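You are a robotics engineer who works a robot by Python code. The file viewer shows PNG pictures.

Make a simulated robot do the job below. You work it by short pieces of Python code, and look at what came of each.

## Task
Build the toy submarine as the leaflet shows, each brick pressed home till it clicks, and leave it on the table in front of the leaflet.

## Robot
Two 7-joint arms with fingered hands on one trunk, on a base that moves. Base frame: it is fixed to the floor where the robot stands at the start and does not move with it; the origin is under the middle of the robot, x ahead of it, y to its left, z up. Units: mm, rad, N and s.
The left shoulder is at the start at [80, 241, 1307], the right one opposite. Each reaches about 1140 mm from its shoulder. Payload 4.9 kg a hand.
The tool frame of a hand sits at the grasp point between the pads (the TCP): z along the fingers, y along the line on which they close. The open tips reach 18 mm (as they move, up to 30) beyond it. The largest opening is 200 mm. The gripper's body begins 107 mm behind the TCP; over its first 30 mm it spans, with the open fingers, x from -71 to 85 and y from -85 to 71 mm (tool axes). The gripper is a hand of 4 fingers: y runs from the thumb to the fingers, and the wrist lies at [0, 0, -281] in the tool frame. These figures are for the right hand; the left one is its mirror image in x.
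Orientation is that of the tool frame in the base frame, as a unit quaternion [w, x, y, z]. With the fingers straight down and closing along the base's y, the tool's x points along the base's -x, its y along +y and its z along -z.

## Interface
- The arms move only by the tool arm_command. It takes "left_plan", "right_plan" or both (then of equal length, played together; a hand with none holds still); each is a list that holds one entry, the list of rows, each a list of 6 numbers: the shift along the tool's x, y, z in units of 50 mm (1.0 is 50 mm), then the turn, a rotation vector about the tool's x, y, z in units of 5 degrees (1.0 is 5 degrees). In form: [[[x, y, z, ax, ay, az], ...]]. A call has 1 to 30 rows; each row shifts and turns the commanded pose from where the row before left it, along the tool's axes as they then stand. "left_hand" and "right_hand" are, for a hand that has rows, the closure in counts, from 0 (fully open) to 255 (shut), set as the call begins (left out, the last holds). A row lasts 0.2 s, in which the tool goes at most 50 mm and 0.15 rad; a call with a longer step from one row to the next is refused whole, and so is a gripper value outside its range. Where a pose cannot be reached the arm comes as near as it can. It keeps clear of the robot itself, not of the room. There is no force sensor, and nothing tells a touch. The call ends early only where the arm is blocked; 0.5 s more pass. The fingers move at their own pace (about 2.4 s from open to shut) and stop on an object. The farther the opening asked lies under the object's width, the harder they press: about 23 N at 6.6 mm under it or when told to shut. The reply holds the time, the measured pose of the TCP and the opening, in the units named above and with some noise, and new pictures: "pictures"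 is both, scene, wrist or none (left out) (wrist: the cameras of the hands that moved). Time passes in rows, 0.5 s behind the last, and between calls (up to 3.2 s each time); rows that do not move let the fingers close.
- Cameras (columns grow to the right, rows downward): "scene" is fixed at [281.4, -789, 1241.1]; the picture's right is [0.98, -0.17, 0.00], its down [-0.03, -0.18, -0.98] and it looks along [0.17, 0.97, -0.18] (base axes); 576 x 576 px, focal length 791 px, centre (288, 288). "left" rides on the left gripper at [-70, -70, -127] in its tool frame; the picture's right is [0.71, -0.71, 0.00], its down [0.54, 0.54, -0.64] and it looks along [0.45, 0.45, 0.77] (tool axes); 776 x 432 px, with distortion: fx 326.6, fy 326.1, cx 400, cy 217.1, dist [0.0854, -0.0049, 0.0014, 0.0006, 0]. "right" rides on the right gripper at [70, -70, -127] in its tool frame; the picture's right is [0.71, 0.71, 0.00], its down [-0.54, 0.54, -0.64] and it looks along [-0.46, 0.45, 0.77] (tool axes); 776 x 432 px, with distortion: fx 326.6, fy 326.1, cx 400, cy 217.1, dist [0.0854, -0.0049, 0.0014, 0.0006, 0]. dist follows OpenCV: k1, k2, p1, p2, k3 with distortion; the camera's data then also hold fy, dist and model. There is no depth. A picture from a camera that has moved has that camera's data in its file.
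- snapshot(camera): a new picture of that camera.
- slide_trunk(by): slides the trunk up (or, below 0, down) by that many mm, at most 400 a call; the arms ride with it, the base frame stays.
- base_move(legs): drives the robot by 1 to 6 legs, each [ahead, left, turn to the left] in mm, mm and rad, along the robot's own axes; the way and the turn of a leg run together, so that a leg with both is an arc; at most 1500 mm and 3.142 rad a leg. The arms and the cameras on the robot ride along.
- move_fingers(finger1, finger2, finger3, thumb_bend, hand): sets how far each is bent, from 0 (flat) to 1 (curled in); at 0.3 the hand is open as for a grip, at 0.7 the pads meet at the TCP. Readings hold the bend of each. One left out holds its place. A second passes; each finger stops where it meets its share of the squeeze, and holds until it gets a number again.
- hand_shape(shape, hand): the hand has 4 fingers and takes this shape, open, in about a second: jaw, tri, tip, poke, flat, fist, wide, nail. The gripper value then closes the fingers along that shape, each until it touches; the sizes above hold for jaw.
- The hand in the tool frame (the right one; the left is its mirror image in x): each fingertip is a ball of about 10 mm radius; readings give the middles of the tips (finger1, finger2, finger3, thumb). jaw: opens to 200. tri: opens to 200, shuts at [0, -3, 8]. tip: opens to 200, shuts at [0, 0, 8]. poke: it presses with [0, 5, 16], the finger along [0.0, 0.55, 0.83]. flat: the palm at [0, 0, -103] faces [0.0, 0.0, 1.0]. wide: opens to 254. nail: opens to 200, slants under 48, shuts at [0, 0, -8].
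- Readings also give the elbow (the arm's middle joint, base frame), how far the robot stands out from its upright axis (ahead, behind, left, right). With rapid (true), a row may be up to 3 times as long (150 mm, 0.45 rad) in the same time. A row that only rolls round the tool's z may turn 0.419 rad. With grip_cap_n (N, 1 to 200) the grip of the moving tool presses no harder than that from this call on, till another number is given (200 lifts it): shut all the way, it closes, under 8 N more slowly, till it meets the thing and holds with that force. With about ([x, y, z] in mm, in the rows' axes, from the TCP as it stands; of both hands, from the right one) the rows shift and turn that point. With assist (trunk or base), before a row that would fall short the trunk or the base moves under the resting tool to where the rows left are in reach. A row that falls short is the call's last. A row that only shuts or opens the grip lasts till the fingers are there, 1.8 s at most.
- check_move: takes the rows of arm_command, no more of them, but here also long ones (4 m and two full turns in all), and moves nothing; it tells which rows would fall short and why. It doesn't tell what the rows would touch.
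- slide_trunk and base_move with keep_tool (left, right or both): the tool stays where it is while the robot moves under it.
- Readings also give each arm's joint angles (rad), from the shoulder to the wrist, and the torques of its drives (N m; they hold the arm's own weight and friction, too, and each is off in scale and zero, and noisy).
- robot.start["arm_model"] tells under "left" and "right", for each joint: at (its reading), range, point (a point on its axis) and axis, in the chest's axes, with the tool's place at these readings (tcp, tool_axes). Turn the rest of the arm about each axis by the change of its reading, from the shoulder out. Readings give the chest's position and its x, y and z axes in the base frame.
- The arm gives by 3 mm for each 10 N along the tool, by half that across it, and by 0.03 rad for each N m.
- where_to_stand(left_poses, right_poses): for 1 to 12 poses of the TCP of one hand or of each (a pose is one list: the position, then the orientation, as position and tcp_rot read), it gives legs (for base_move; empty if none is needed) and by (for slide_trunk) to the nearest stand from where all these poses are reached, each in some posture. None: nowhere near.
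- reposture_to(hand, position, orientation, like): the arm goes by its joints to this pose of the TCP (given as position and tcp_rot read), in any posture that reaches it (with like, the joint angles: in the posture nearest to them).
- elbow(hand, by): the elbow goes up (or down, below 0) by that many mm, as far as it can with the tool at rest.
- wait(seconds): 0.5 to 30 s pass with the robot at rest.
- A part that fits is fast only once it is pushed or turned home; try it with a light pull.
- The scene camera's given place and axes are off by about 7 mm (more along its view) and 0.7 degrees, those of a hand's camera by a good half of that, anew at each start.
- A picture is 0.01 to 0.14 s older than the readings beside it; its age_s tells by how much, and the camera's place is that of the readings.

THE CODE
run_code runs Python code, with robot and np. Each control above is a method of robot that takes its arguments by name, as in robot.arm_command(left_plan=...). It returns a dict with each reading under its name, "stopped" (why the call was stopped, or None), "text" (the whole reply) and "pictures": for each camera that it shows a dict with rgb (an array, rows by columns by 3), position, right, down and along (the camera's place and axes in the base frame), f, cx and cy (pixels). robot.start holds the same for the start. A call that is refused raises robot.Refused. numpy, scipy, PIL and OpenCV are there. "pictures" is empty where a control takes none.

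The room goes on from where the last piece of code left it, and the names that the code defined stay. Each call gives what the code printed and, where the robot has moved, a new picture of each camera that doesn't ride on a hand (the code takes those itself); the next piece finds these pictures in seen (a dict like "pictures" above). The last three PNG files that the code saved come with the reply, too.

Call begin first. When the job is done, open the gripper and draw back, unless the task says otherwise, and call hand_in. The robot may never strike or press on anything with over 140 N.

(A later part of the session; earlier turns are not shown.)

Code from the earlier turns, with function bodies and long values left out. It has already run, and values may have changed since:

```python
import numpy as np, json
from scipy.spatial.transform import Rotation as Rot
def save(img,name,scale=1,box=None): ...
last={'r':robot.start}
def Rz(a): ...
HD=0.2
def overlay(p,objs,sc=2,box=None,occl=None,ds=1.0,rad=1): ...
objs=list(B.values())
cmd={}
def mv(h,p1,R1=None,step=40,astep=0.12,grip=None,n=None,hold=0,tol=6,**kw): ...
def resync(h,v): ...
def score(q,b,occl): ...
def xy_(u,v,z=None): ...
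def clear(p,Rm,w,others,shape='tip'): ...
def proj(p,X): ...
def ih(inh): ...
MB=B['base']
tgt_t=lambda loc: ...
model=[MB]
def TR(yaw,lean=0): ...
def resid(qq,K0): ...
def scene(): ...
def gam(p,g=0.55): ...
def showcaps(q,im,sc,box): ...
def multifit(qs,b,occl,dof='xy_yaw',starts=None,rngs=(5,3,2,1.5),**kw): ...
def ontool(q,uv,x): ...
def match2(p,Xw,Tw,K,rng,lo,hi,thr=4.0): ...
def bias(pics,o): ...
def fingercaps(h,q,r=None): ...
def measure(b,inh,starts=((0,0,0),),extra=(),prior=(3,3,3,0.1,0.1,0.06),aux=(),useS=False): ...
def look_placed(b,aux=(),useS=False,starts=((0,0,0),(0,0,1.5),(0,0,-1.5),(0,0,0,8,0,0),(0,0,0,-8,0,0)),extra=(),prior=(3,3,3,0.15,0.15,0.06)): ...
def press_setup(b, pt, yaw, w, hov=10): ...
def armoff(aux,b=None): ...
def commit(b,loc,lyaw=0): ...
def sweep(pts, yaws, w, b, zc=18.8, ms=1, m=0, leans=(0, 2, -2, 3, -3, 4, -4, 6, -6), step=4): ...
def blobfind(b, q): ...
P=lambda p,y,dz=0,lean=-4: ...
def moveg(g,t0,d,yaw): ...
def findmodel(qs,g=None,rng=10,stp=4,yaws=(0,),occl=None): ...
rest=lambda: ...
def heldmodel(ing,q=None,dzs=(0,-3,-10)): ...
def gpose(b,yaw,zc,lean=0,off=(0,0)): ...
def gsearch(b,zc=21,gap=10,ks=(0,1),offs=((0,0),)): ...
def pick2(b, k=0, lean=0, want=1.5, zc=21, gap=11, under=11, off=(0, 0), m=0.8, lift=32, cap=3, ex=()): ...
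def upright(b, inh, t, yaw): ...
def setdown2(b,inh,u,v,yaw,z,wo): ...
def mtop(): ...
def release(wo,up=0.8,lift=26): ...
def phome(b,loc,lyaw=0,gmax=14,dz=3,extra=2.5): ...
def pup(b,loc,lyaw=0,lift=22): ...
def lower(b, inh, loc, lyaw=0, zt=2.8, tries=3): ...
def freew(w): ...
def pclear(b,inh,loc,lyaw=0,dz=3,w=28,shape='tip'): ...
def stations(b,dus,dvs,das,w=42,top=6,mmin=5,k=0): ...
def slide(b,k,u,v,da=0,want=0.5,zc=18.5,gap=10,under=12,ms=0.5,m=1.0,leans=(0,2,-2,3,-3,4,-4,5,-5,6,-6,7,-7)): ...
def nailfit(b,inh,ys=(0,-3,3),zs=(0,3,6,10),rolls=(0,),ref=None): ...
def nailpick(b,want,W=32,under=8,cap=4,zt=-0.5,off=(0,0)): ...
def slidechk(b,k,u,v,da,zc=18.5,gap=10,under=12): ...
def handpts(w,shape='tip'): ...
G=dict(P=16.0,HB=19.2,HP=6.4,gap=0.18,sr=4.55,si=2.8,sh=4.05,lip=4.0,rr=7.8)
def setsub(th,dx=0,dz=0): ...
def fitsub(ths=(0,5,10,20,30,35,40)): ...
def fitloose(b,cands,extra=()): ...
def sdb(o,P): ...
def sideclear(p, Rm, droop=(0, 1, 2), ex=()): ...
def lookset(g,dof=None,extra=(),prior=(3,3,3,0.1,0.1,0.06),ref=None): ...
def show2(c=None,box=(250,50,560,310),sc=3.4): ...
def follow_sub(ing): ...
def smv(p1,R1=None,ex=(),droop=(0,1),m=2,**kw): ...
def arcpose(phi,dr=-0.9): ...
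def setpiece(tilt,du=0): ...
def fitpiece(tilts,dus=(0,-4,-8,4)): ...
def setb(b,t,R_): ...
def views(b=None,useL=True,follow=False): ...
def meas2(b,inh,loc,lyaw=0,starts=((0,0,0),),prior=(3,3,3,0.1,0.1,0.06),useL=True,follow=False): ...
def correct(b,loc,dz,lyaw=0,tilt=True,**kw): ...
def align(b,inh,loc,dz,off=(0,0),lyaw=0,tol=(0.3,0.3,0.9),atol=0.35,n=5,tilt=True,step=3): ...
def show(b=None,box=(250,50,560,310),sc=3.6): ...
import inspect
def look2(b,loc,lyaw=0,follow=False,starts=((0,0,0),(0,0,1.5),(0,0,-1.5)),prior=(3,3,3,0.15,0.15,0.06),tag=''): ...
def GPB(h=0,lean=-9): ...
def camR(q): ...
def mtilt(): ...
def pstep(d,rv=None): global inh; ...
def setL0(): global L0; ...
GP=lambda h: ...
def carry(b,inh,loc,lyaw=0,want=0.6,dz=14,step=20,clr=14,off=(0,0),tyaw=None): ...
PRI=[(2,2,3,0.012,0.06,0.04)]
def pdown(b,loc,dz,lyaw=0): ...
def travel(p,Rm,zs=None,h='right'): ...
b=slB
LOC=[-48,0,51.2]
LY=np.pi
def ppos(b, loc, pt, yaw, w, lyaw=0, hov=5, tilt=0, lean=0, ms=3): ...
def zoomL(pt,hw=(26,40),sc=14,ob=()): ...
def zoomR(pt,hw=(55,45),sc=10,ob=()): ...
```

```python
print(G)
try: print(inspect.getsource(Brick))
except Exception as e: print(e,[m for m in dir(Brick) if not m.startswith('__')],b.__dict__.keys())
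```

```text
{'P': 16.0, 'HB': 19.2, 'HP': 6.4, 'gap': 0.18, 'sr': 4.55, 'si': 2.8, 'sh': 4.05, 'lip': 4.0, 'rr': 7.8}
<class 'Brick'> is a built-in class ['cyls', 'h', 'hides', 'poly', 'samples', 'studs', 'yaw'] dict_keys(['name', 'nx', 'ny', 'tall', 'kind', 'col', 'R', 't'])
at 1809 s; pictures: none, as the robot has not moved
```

```python
qs,oc,tp,tR,v=views(None)
for lip in (4,5,6,6.4,7,7.5,8,8.5,9):
    G['lip']=lip;print(lip,[round(float(score(q,b,oc)),3) for q in qs])
```

```text
4 [0.364, 0.44]
5 [0.409, 0.469]
6 [0.453, 0.53]
6.4 [0.461, 0.564]
7 [0.45, 0.592]
7.5 [0.426, 0.57]
8 [0.397, 0.518]
8.5 [0.368, 0.476]
9 [0.346, 0.452]
at 1809 s; pictures: none, as the robot has not moved
```

```python
G['lip']=6.6
look2(b,LOC,LY,tag='check');commit(b,LOC,LY)
b=slA;LOC=[48,0,51.2];LY=0
mv('right',cmd['right'][0]+[0,0,8],step=10)
smv(xy_(140,330,cmd['right'][0][2]),TR(-0.6),droop=(0,1,2))
q,inh=pick2(b,0,0,want=-1.53,zc=19.5,off=(-1.5,0),gap=10)
print(pclear(b,inh,LOC,LY))
save(overlay(q,[b],sc=3,box=(250,50,560,310)),'a.png')
```

```text
check tcp 117.4 give [-0.14 -2.14  0.52] rel [-0.1   0.11  0.06] ang [ 0.36  0.25 -0.1 ] sc 0.53 (0.55, 0.73) 1809.4 w68.3 | 44.2,7.6  -44.6,8.3 
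approach slA d [0.07 0.05 0.  ] rot [0.   0.   0.73] n 156 med 0.14 sc 0.64 sd [0.1  0.08 0.   0.   0.   0.38] arm [ 1.54 -2.31  3.55 -0.2   0.09  0.1 ]
clear [(6.3, 'slR'), (57.1, 'yel')] [ 0.03  0.01 -0.11 -0.27 -0.03 -0.2 ]
closed 1824.0 w30.5 | 23.5,7.9  -23.8,8.2 | side 134,-4 -134,-4 
       1825.1 w29.9 | 23.5,7.9  -23.8,8.2 | side 132,-2 -132,-3
held [-0.79 -1.25 19.91] [-0.39 -0.67  0.  ] score 0.73 1827.3 w29.9 | 23.5,7.9  -23.8,8.2 | side 132,-2 -132,-3
[(-0.4, 'orA'), (3.8, 'slB')]
at 1827 s; pictures: scene, a.png
```

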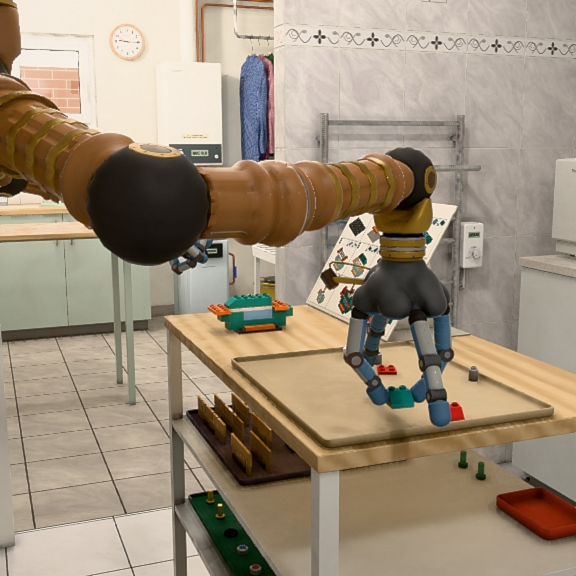

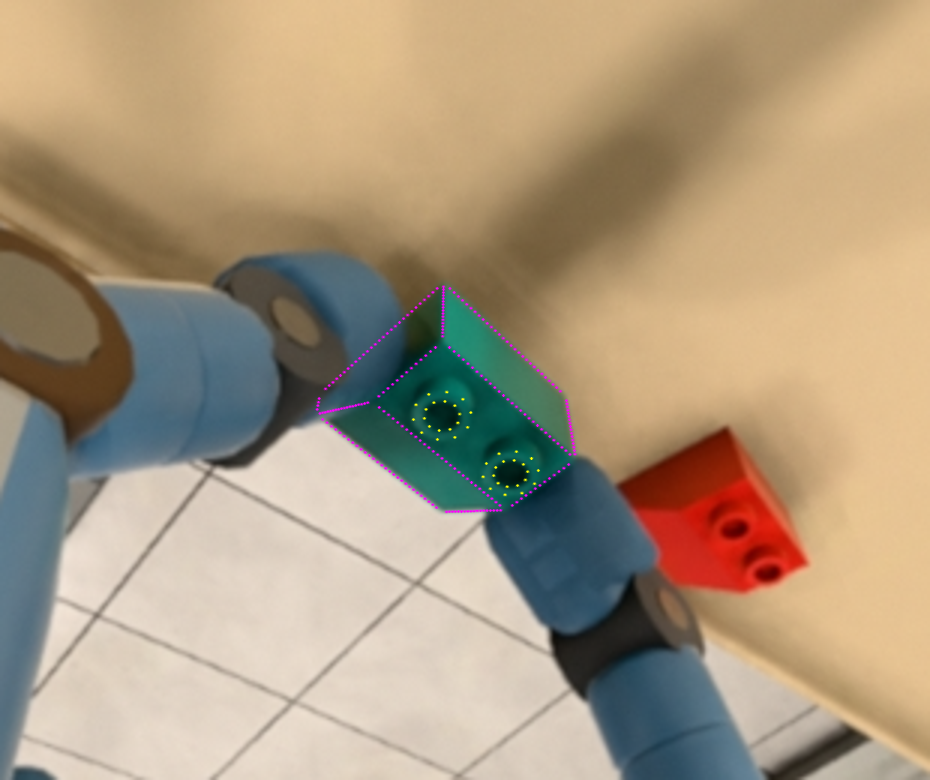

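```python
carry(b,inh,LOC,LY,want=0.2,off=(4,0),dz=26)
inh,v=meas2(b,inh,LOC,LY,follow=True);resync('right',v)
inh=align(b,inh,LOC,14,off=(3,0),lyaw=LY,tol=(0.8,0.8,1.2),atol=0.8,n=2,step=5)
inh=align(b,inh,LOC,6,off=(2,0),lyaw=LY,tol=(0.7,0.5,0.9),atol=0.6,n=3);show(b)
```

```text
tool yaw -1.51 -> 0.20 final side [[(18.5, 'orB'), (21.6, 'slB')], [(6.3, 'slB'), (7.5, 'orB')], [(-9.7, 'slB'), (-1.1, 'orB')]]
follow 0.60 [-1.06  1.72  0.  ]
rel [ 4.5  -1.05 25.38] ang [-1.25 -0.61  0.17] | inh [-0.88 -1.25 19.9 ] arm [-0.55  0.82 -0.62] sc 0.57 (0.64, 0.72) w29.3
rel [ 2.68  0.89 14.55] ang [ 0.02 -0.3   0.1 ] | inh [-1.   -1.12 20.04] arm [-0.62  0.68  0.69] sc 0.49 (0.65, 0.71) w29.3
rel [ 3.09 -0.43 13.73] ang [ 0.01 -0.22  0.1 ] | inh [-0.87 -1.21 19.82] arm [ 0.27 -0.28 -0.5 ] sc 0.49 (0.65, 0.71) w29.3
rel [ 2.03 -0.58  6.16] ang [ 0.37 -0.2  -0.44] | inh [-0.8  -1.71 19.73] arm [ 0.06 -0.06  0.07] sc 0.55 (0.64, 0.71) w29.6
rel [1.82 0.36 5.58] ang [ 0.39 -0.17 -0.17] | inh [-0.82 -1.69 19.78] arm [-0.25  0.31 -0.37] sc 0.51 (0.63, 0.71) w29.6
at 1842 s; pictures: scene, a.png, b.png
```

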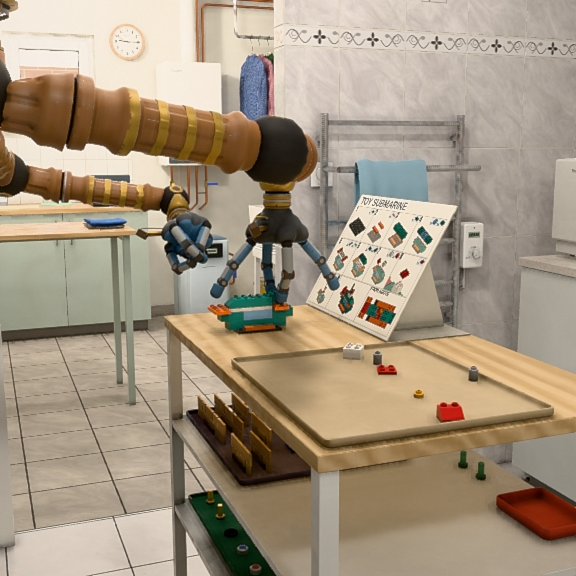

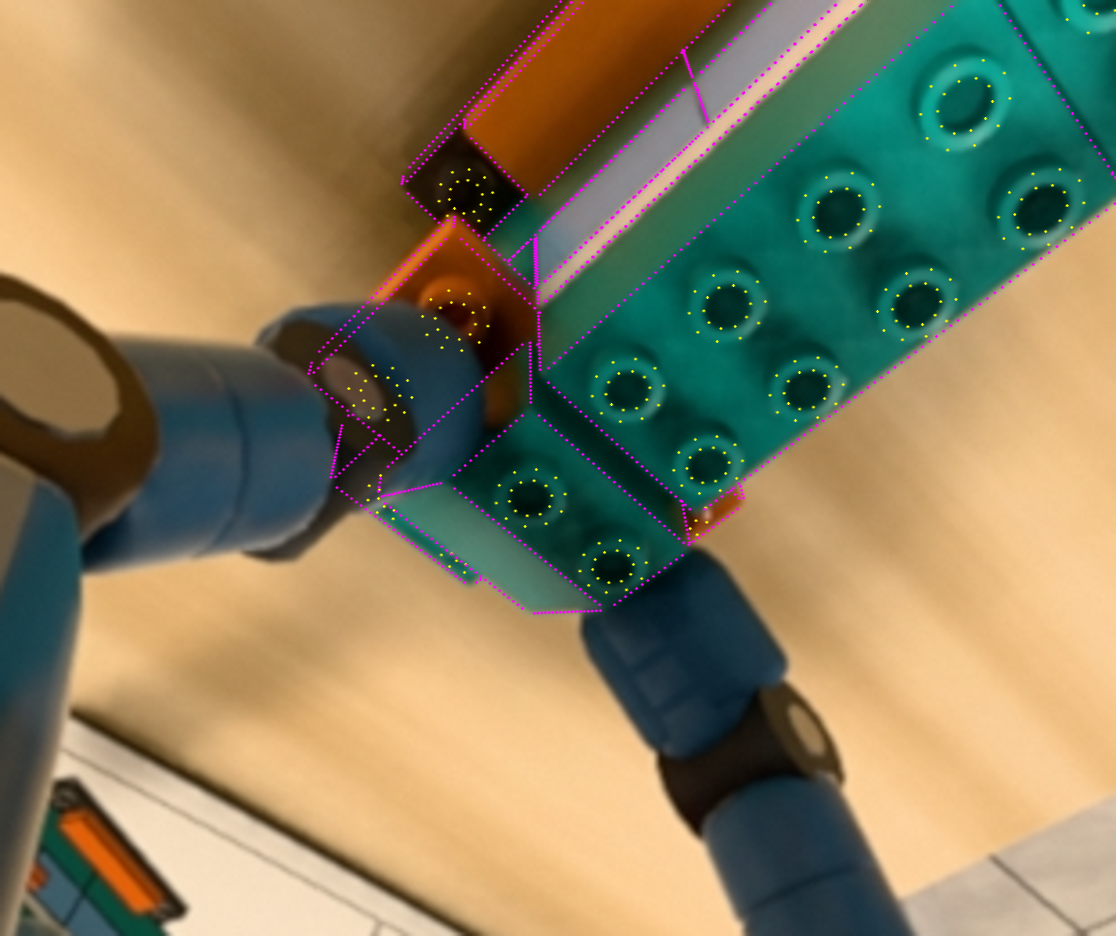

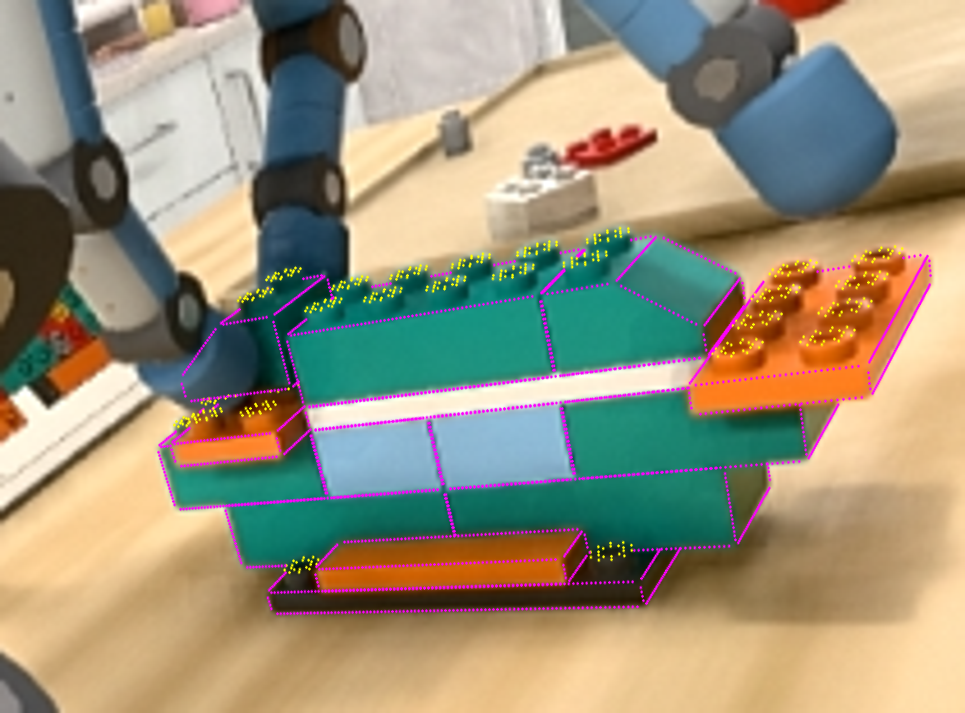

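```python
inh=align(b,inh,LOC,5.4,off=(0.2,0),lyaw=LY,tol=(0.35,0.35,0.8),atol=0.5,n=4,tilt=False,step=1.2)
inh,ok=lower(b,inh,LOC,LY,zt=3.0);print(ok)
if ok:
    release(44,up=0.8);look2(b,LOC,LY,prior=PRI[0],tag='rel')
show(b)
```

```text
rel [ 0.33 -0.2   5.44] ang [0.49 0.06 0.36] | inh [-0.9  -1.68 19.81] arm [ 0.21 -0.22  0.09] sc 0.52 (0.63, 0.71) w29.6
rel [ 0.49 -0.29  3.6 ] ang [ 0.42 -1.6  -0.33] | inh [-1.37 -1.81 19.52] arm [ 0.06 -0.16  0.31] sc 0.51 (0.63, 0.71) w29.6
rel [0.15 0.16 4.91] ang [ 0.39 -0.15  0.05] | inh [-0.77 -2.   19.43] arm [ 0.16  0.52 -0.28] sc 0.52 (0.64, 0.71) w29.6
rel [ 0.39 -0.2   5.3 ] ang [-0.19 -0.24  0.27] | inh [-0.88 -1.96 19.53] arm [ 0.3  -0.15  0.19] sc 0.52 (0.63, 0.71) w29.6
rel [ 0.3  -0.43  3.7 ] ang [-0.17 -0.94 -0.35] | inh [-0.97 -1.98 18.97] arm [ 0.29 -0.34  0.14] sc 0.48 (0.62, 0.71) w29.6
True
rel tcp 101.1 give [0.98 0.47 0.58] rel [ 0.4  -0.1   3.45] ang [ 0.27 -0.86 -0.17] sc 0.59 (0.64, 0.71) 1851.6 w44.1 | 31.1,8.3  -31.2,8.7
at 1852 s; pictures: scene, a.png, b.png
```

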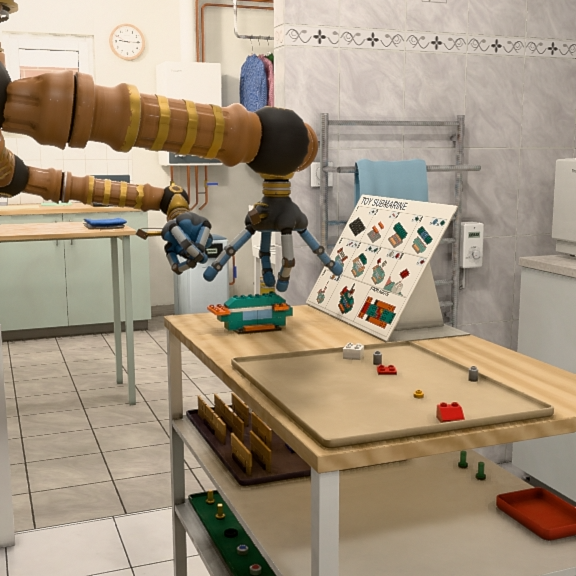

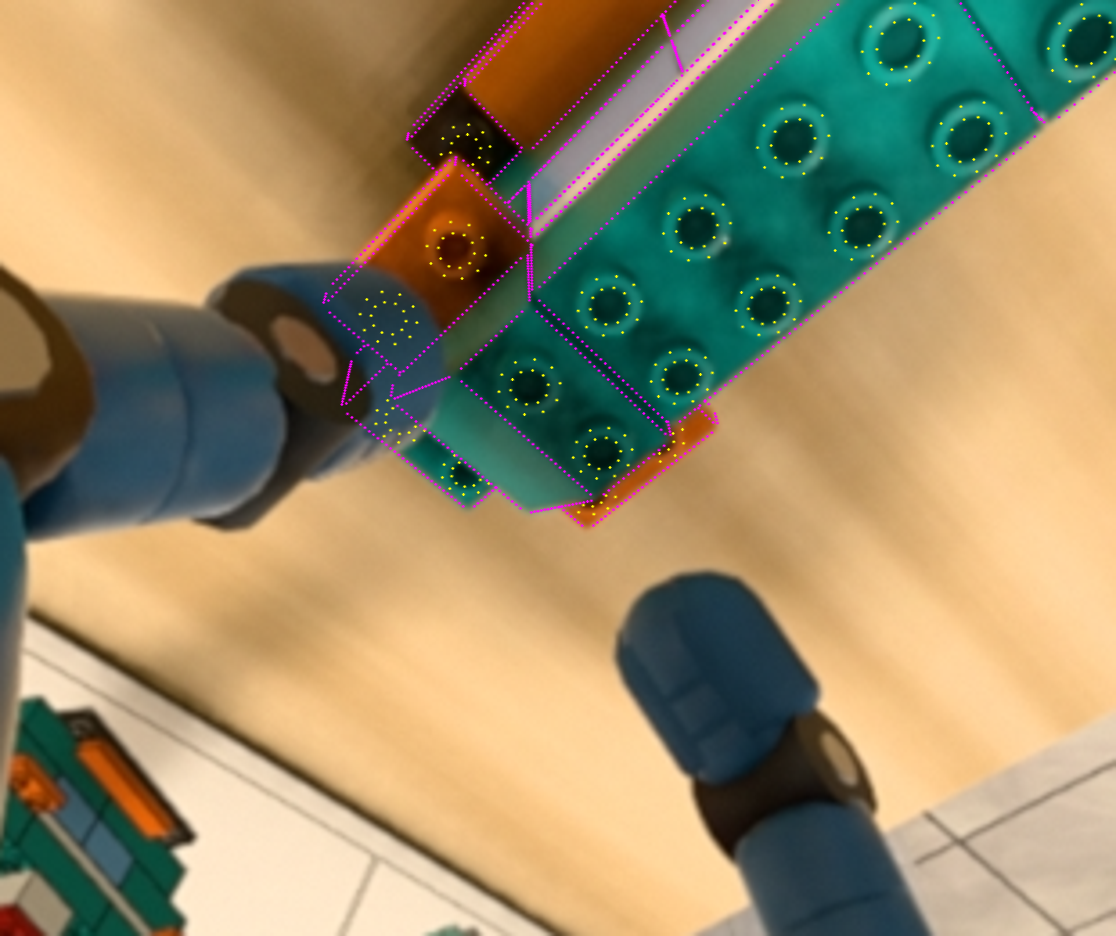

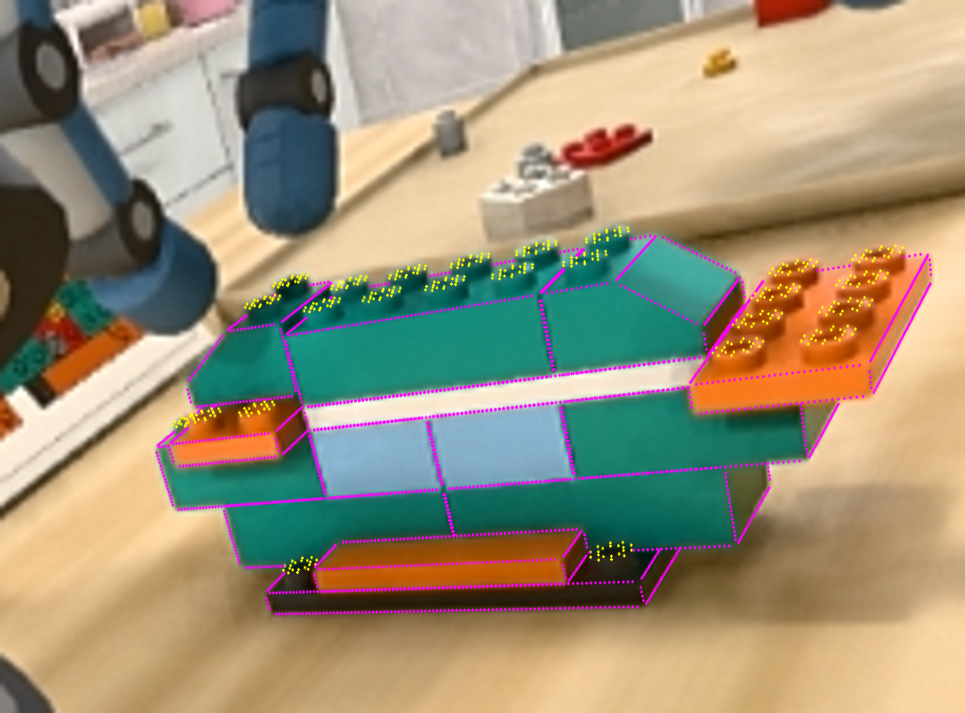

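```python
ppos(b,LOC,[43.5,0,51.2+3.5+19.2+3.5],HD+0.1,0,lyaw=LY)
print(phome(b,LOC,LY,gmax=9,dz=2.5));show(b)
```

```text
side [[(37.3, 'slB'), (38.3, 'orB')], [(19.6, 'slB'), (26.9, 'orB')], [(2.1, 'slB'), (18.4, 'orB')]]
Traceback (most recent call last):
  File "code240", line 1, in <module>
    ppos(b,LOC,[43.5,0,51.2+3.5+19.2+3.5],HD+0.1,0,lyaw=LY)
    ~~~~^^^^^^^^^^^^^^^^^^^^^^^^^^^^^^^^^^^^^^^^^^^^^^^^^^^
  File "code233", line 5, in ppos
    if min(x[0][0] for x in c)<ms: raise RuntimeError('side finger')
                                   ^^^^^^^^^^^^^^^^^^^^^^^^^^^^^^^^^
RuntimeError: side finger
at 1852 s; pictures: none, as the robot has not moved
```

```python
ppos(b,LOC,[43.5,0,51.2+3.5+19.2+3.5],HD+0.12,0,lyaw=LY,lean=3)
print(phome(b,LOC,LY,gmax=9,dz=2.5));show(b)
```

```text
side [[(41.2, 'slB'), (45.7, 'orB')], [(23.5, 'slB'), (33.8, 'orB')], [(7.0, 'slB'), (24.5, 'orB')]]
follow 0.61 [ 0.17 -0.55  0.  ]
over tcp 103.8 give [0.38 0.97 0.09] rel [0.23 0.08 3.49] ang [ 0.53 -0.36 -0.11] sc 0.54 (0.65, 0.71) 1857.2 w0.0 | 8.1,8.4  -5.4,9.2 
near tcp 99.8 give [ 0.24 -1.34  0.15] rel [0.22 0.12 3.35] ang [ 0.65 -0.1  -0.02] sc 0.52 (0.65, 0.7) 1858.1 w0.0 | 8.1,8.4  -5.4,9.2 
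press tcp 94.9 give [-0.51  0.84  1.7 ] rel [-0.58  0.18  2.88] ang [ 0.38 -1.17  0.07] sc 0.44 (0.64, 0.69) 1860.1 w0.0 | 8.1,8.4  -5.4,9.2 
press tcp 93.6 give [-0.53  1.15  2.95] rel [-0.28  0.17  1.92] ang [-0.12 -1.86 -0.06] sc 0.44 (0.65, 0.71) 1861.0 w0.0 | 8.1,8.4  -5.4,9.2 
press tcp 92.3 give [-0.48  1.27  4.12] rel [-0.41  0.11  0.84] ang [-0.43 -1.85 -0.17] sc 0.42 (0.65, 0.71) 1861.9 w0.0 | 8.1,8.4  -5.4,9.2 
press tcp 91.7 give [0.1  1.09 6.02] rel [-0.36  0.01  0.2 ] ang [ 0.02 -0.69 -0.22] sc 0.45 (0.66, 0.7) 1862.8 w0.0 | 8.1,8.4  -5.4,9.2 
press tcp 91.6 give [0.14 1.15 8.41] rel [-0.59  0.08  0.11] ang [ 0.25 -0.03 -0.06] sc 0.46 (0.64, 0.7) 1863.7 w0.0 | 8.1,8.4  -5.4,9.2 
True
at 1864 s; pictures: scene, a.png, b.png
```

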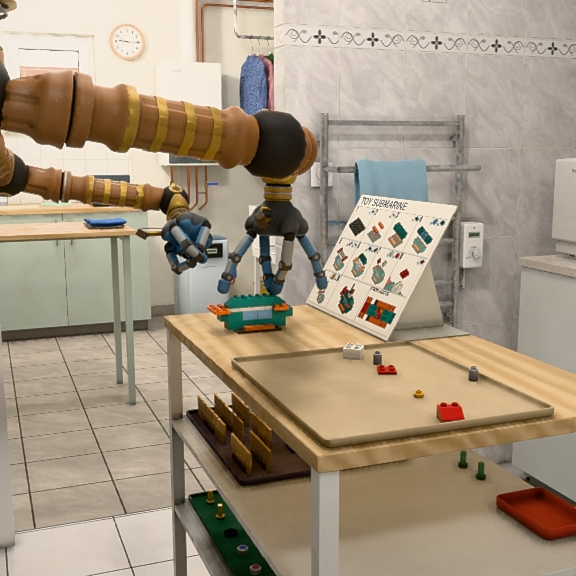

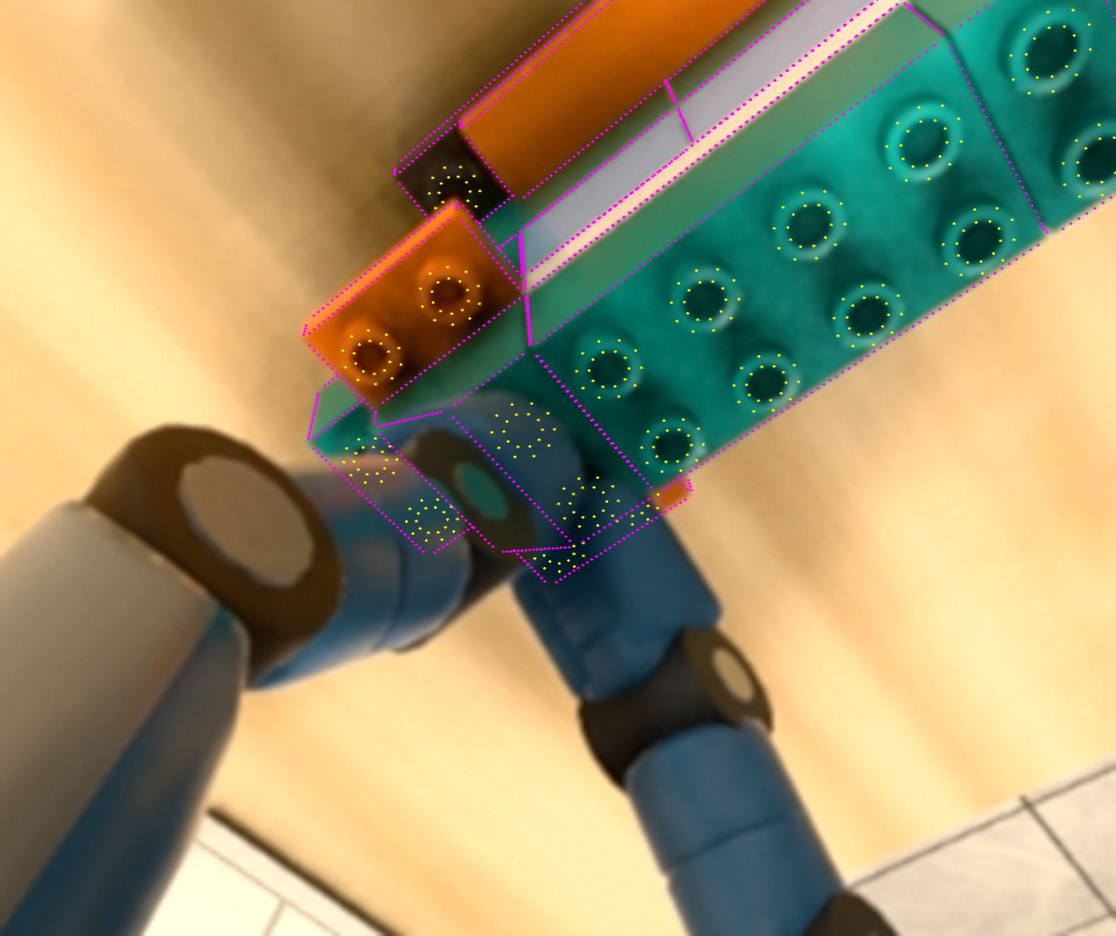

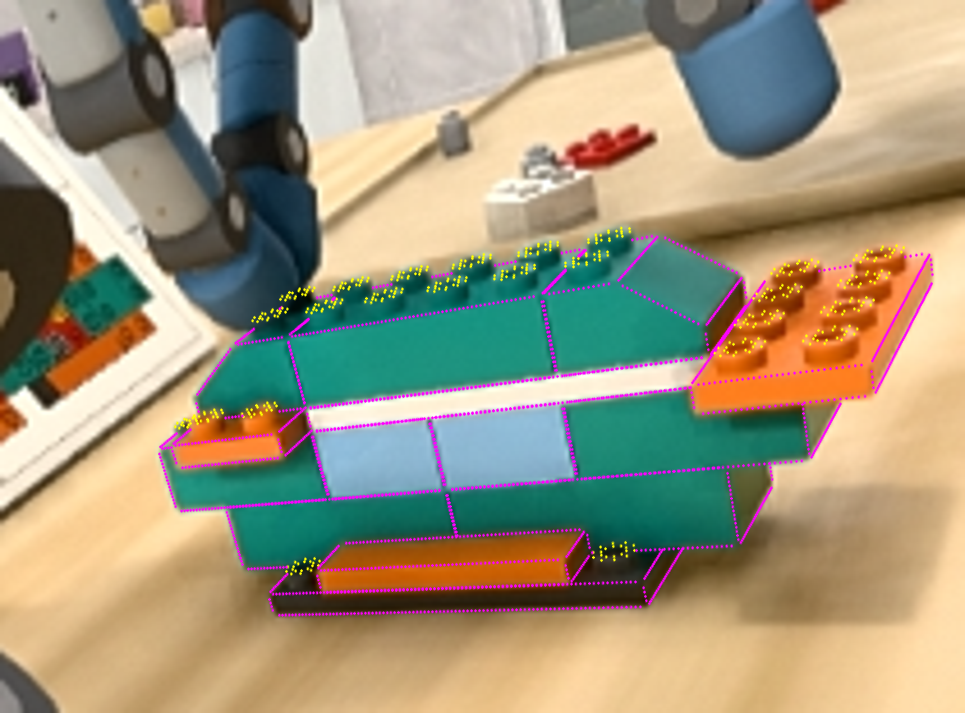

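```python
pup(b,LOC,LY);commit(b,LOC,LY)
import os,glob
print(os.getcwd(),sorted(glob.glob('*.png')))
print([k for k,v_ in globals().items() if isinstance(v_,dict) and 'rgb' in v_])
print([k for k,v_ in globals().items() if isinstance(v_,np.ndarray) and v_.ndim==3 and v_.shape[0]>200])
```

```text
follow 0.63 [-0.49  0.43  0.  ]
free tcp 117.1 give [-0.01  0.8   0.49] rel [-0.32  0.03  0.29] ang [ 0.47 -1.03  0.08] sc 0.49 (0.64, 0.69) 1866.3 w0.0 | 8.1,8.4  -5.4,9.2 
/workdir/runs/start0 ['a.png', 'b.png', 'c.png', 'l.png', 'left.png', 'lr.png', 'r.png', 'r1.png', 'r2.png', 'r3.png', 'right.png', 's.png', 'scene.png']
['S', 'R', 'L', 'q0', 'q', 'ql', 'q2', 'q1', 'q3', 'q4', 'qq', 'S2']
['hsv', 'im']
at 1866 s; pictures: scene, a.png, b.png
```

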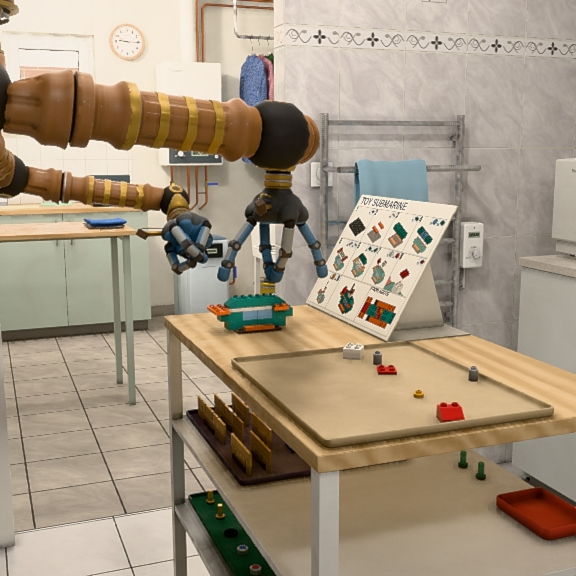

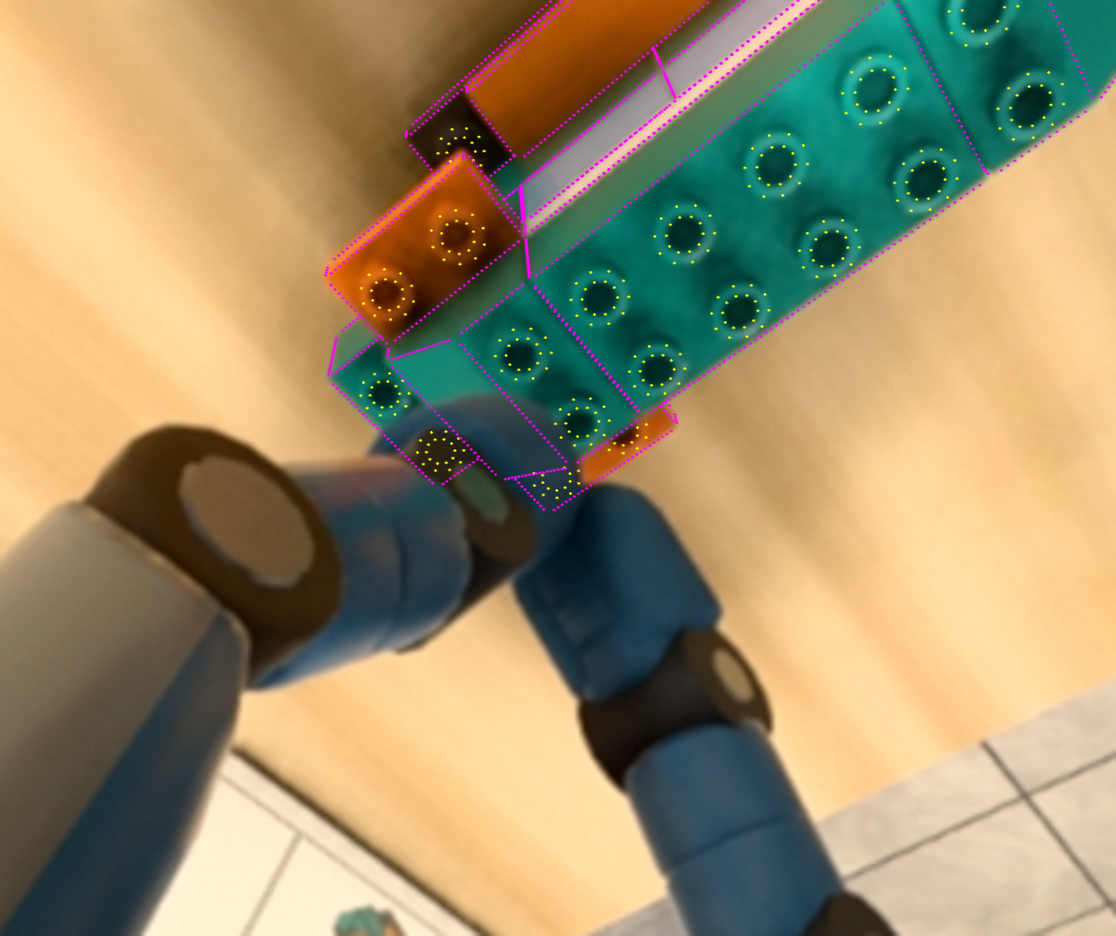

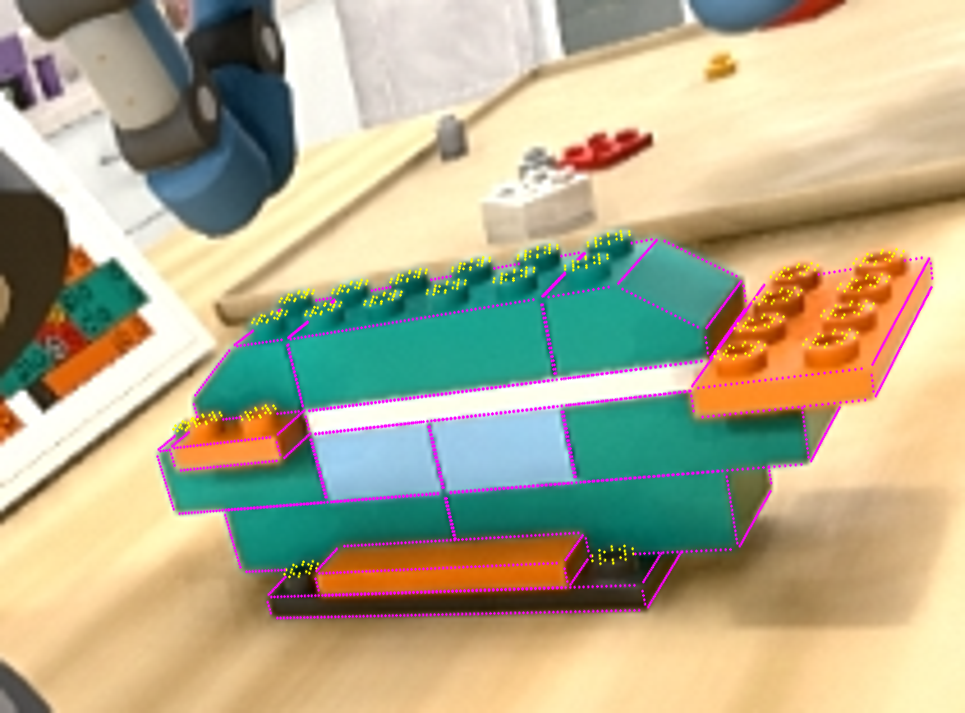

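```python
freew(80);look2(b,LOC,LY,tag='open');look2(b,LOC,LY,tag='open');commit(b,LOC,LY)
save(zoomL([44,16,57]),'b.png');save(zoomR([48,-5,57]),'a.png');save(zoomL([44,16,57],ob=model),'c.png')
```

```text
open tcp 117.0 give [-0.07  0.99  0.42] rel [ 0.16 -0.03  0.22] ang [ 0.48 -0.89 -0.06] sc 0.48 (0.64, 0.7) 1870.7 w79.9 | 48.8,8.2  -48.8,8.8 
open tcp 117.0 give [-0.06  0.98  0.43] rel [ 0.1  -0.09  0.38] ang [ 0.31 -1.7  -0.18] sc 0.48 (0.65, 0.7) 1870.7 w79.9 | 48.8,8.2  -48.8,8.8
at 1871 s; pictures: scene, b.png, a.png, c.png
```

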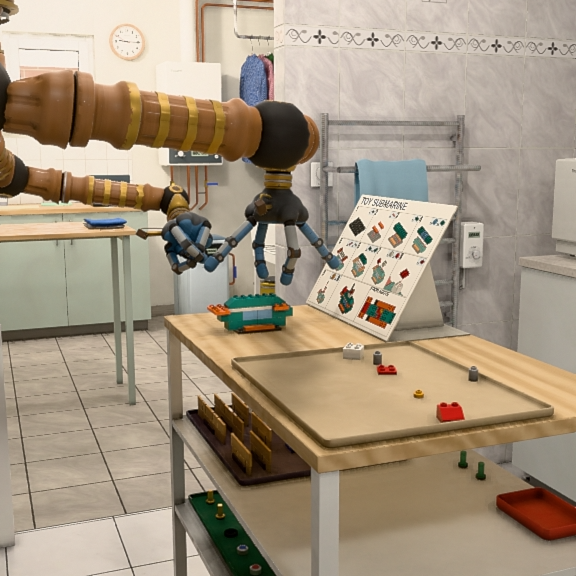

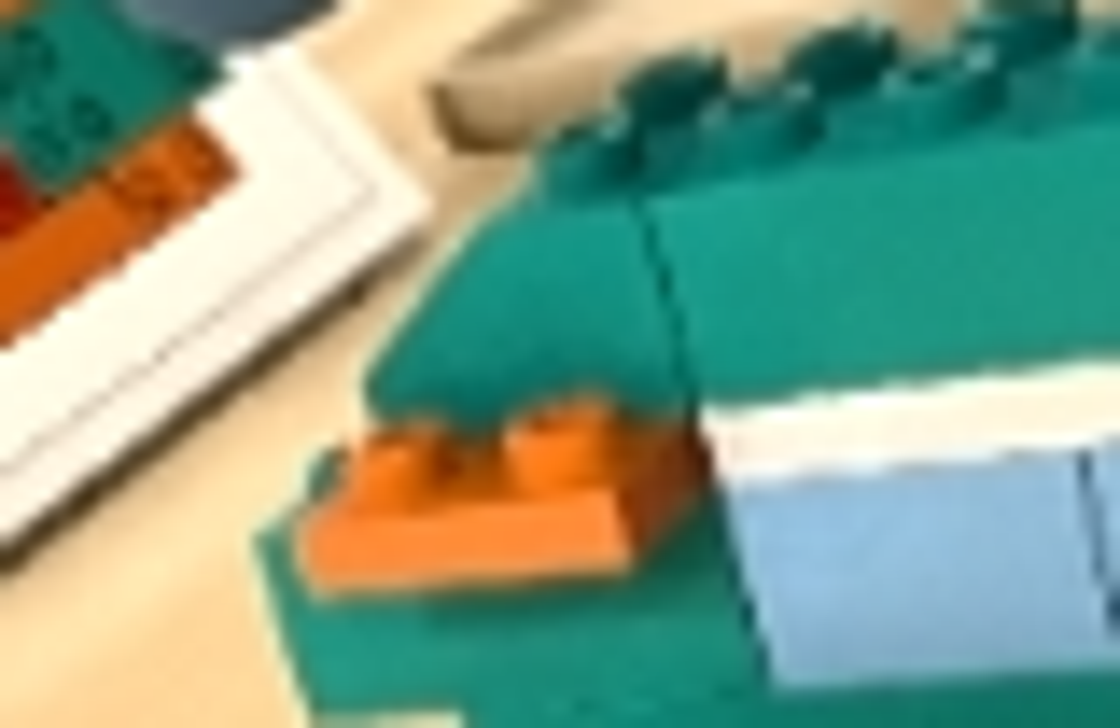

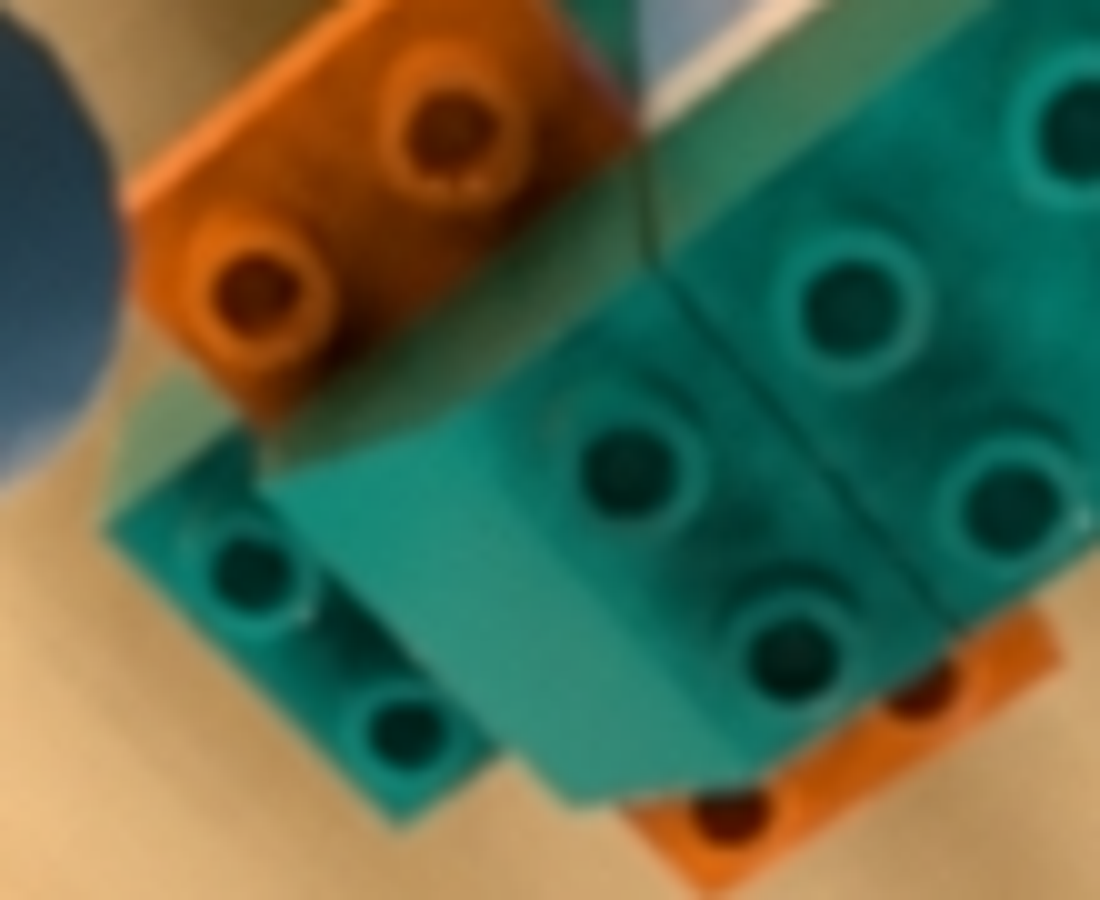

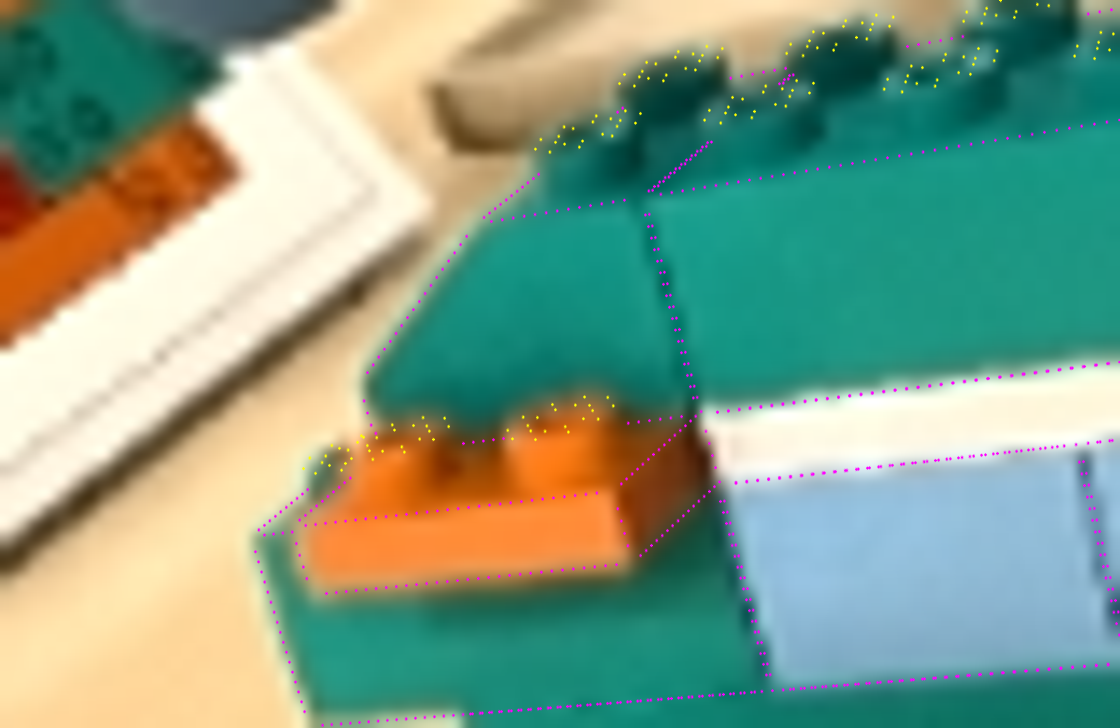

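View /workdir/runs/start0/r3.png

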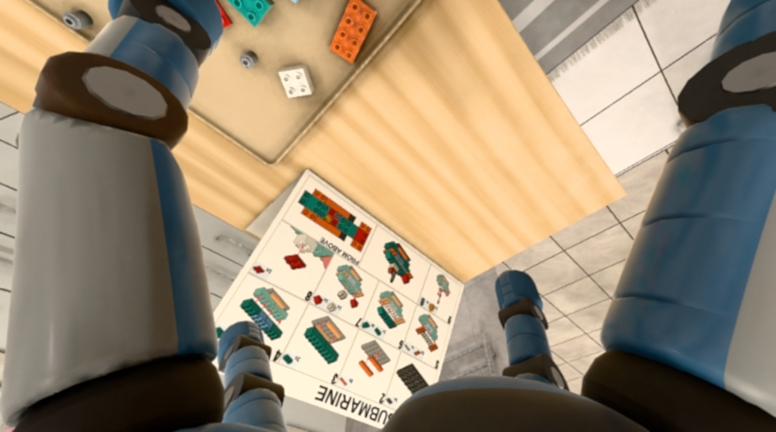

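View /workdir/runs/start0/lr.png

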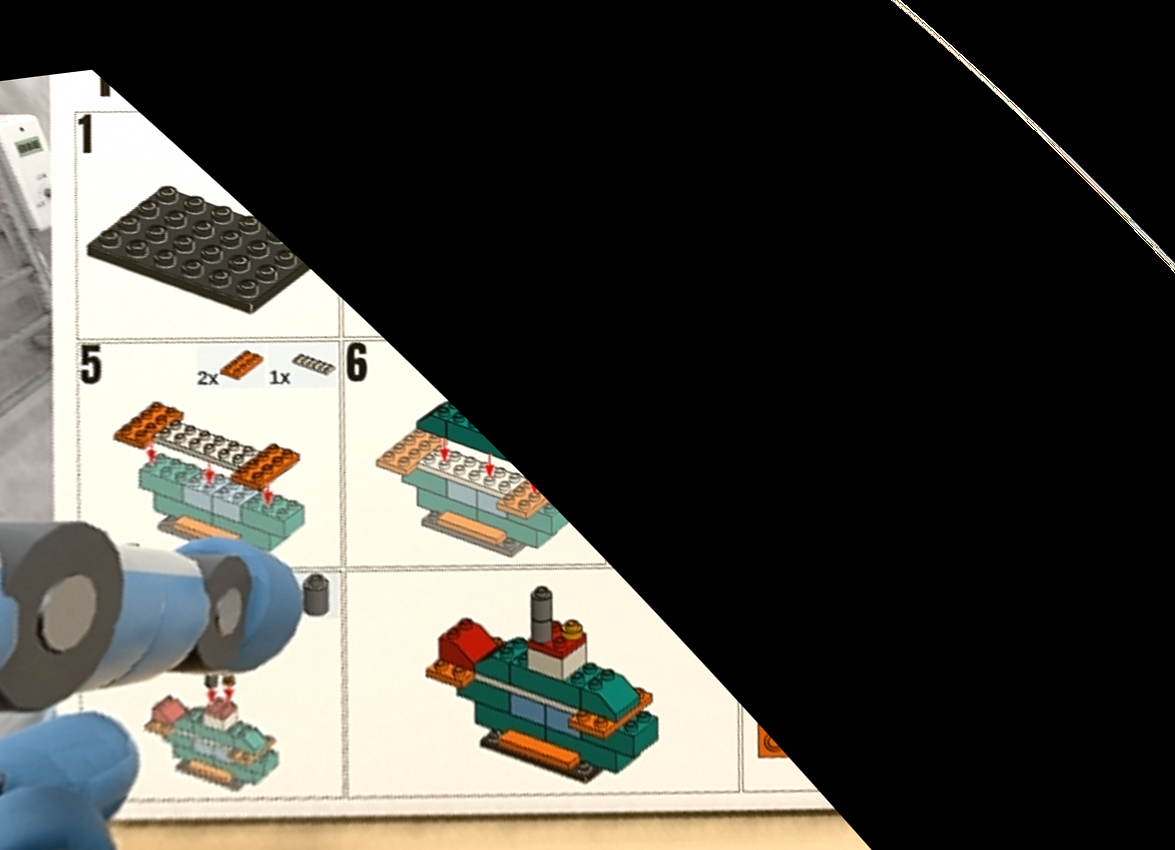

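```python
b=slR;LOC=[-80,0,51.2];LY=0
print(clear(*gpose(b,b.yaw,21.3,-3.5,(-1.5,0)),42,[o for o in objs if o is not b]),sideclear(*gpose(b,b.yaw,21.3,-3.5,(-1.5,0)),ex=['slR']))
mv('right',cmd['right'][0]+[0,0,8],step=10)
smv(xy_(170,330,cmd['right'][0][2]),TR(-0.6),droop=(0,1,2))
q,inh=pick2(b,0,-3.5,want=-1.66,zc=21.3,off=(-1.5,0),gap=10)
print(pclear(b,inh,LOC,LY))
save(overlay(q,[b],sc=3,box=(250,50,560,310)),'a.png')
```

```text
[(6.6, 'rim'), (6.9, 'yel')] [[(18.8, 'table'), (25.1, 'yel')], [(8.7, 'table'), (9.3, 'yel')], [(0.5, 'yel'), (1.2, 'table')]]
approach slR d [-0.11  1.95  0.  ] rot [0.   0.   0.57] n 162 med 0.13 sc 0.60 sd [0.11 0.08 0.   0.   0.   0.4 ] arm [ 2.6   0.15 -1.1  -0.   -0.31  0.36]
clear [(9.3, 'rim'), (6.2, 'yel')] [-2.13 -0.06 -1.22 -0.1   0.21 -0.25]
closed 1885.4 w30.8 | 24.4,8.4  -23.9,8.6 | side 136,-5 -134,-4 
       1886.4 w30.8 | 24.4,8.4  -23.9,8.6 | side 132,-2 -132,-2
held [-1.09 -1.11 23.38] [-0.13  0.37 -0.  ] score 0.75 1888.6 w30.8 | 24.4,8.4  -23.9,8.6 | side 132,-2 -132,-2
[(3.1, 'orB'), (-1.4, 'slA')]
at 1889 s; pictures: scene, a.png
```

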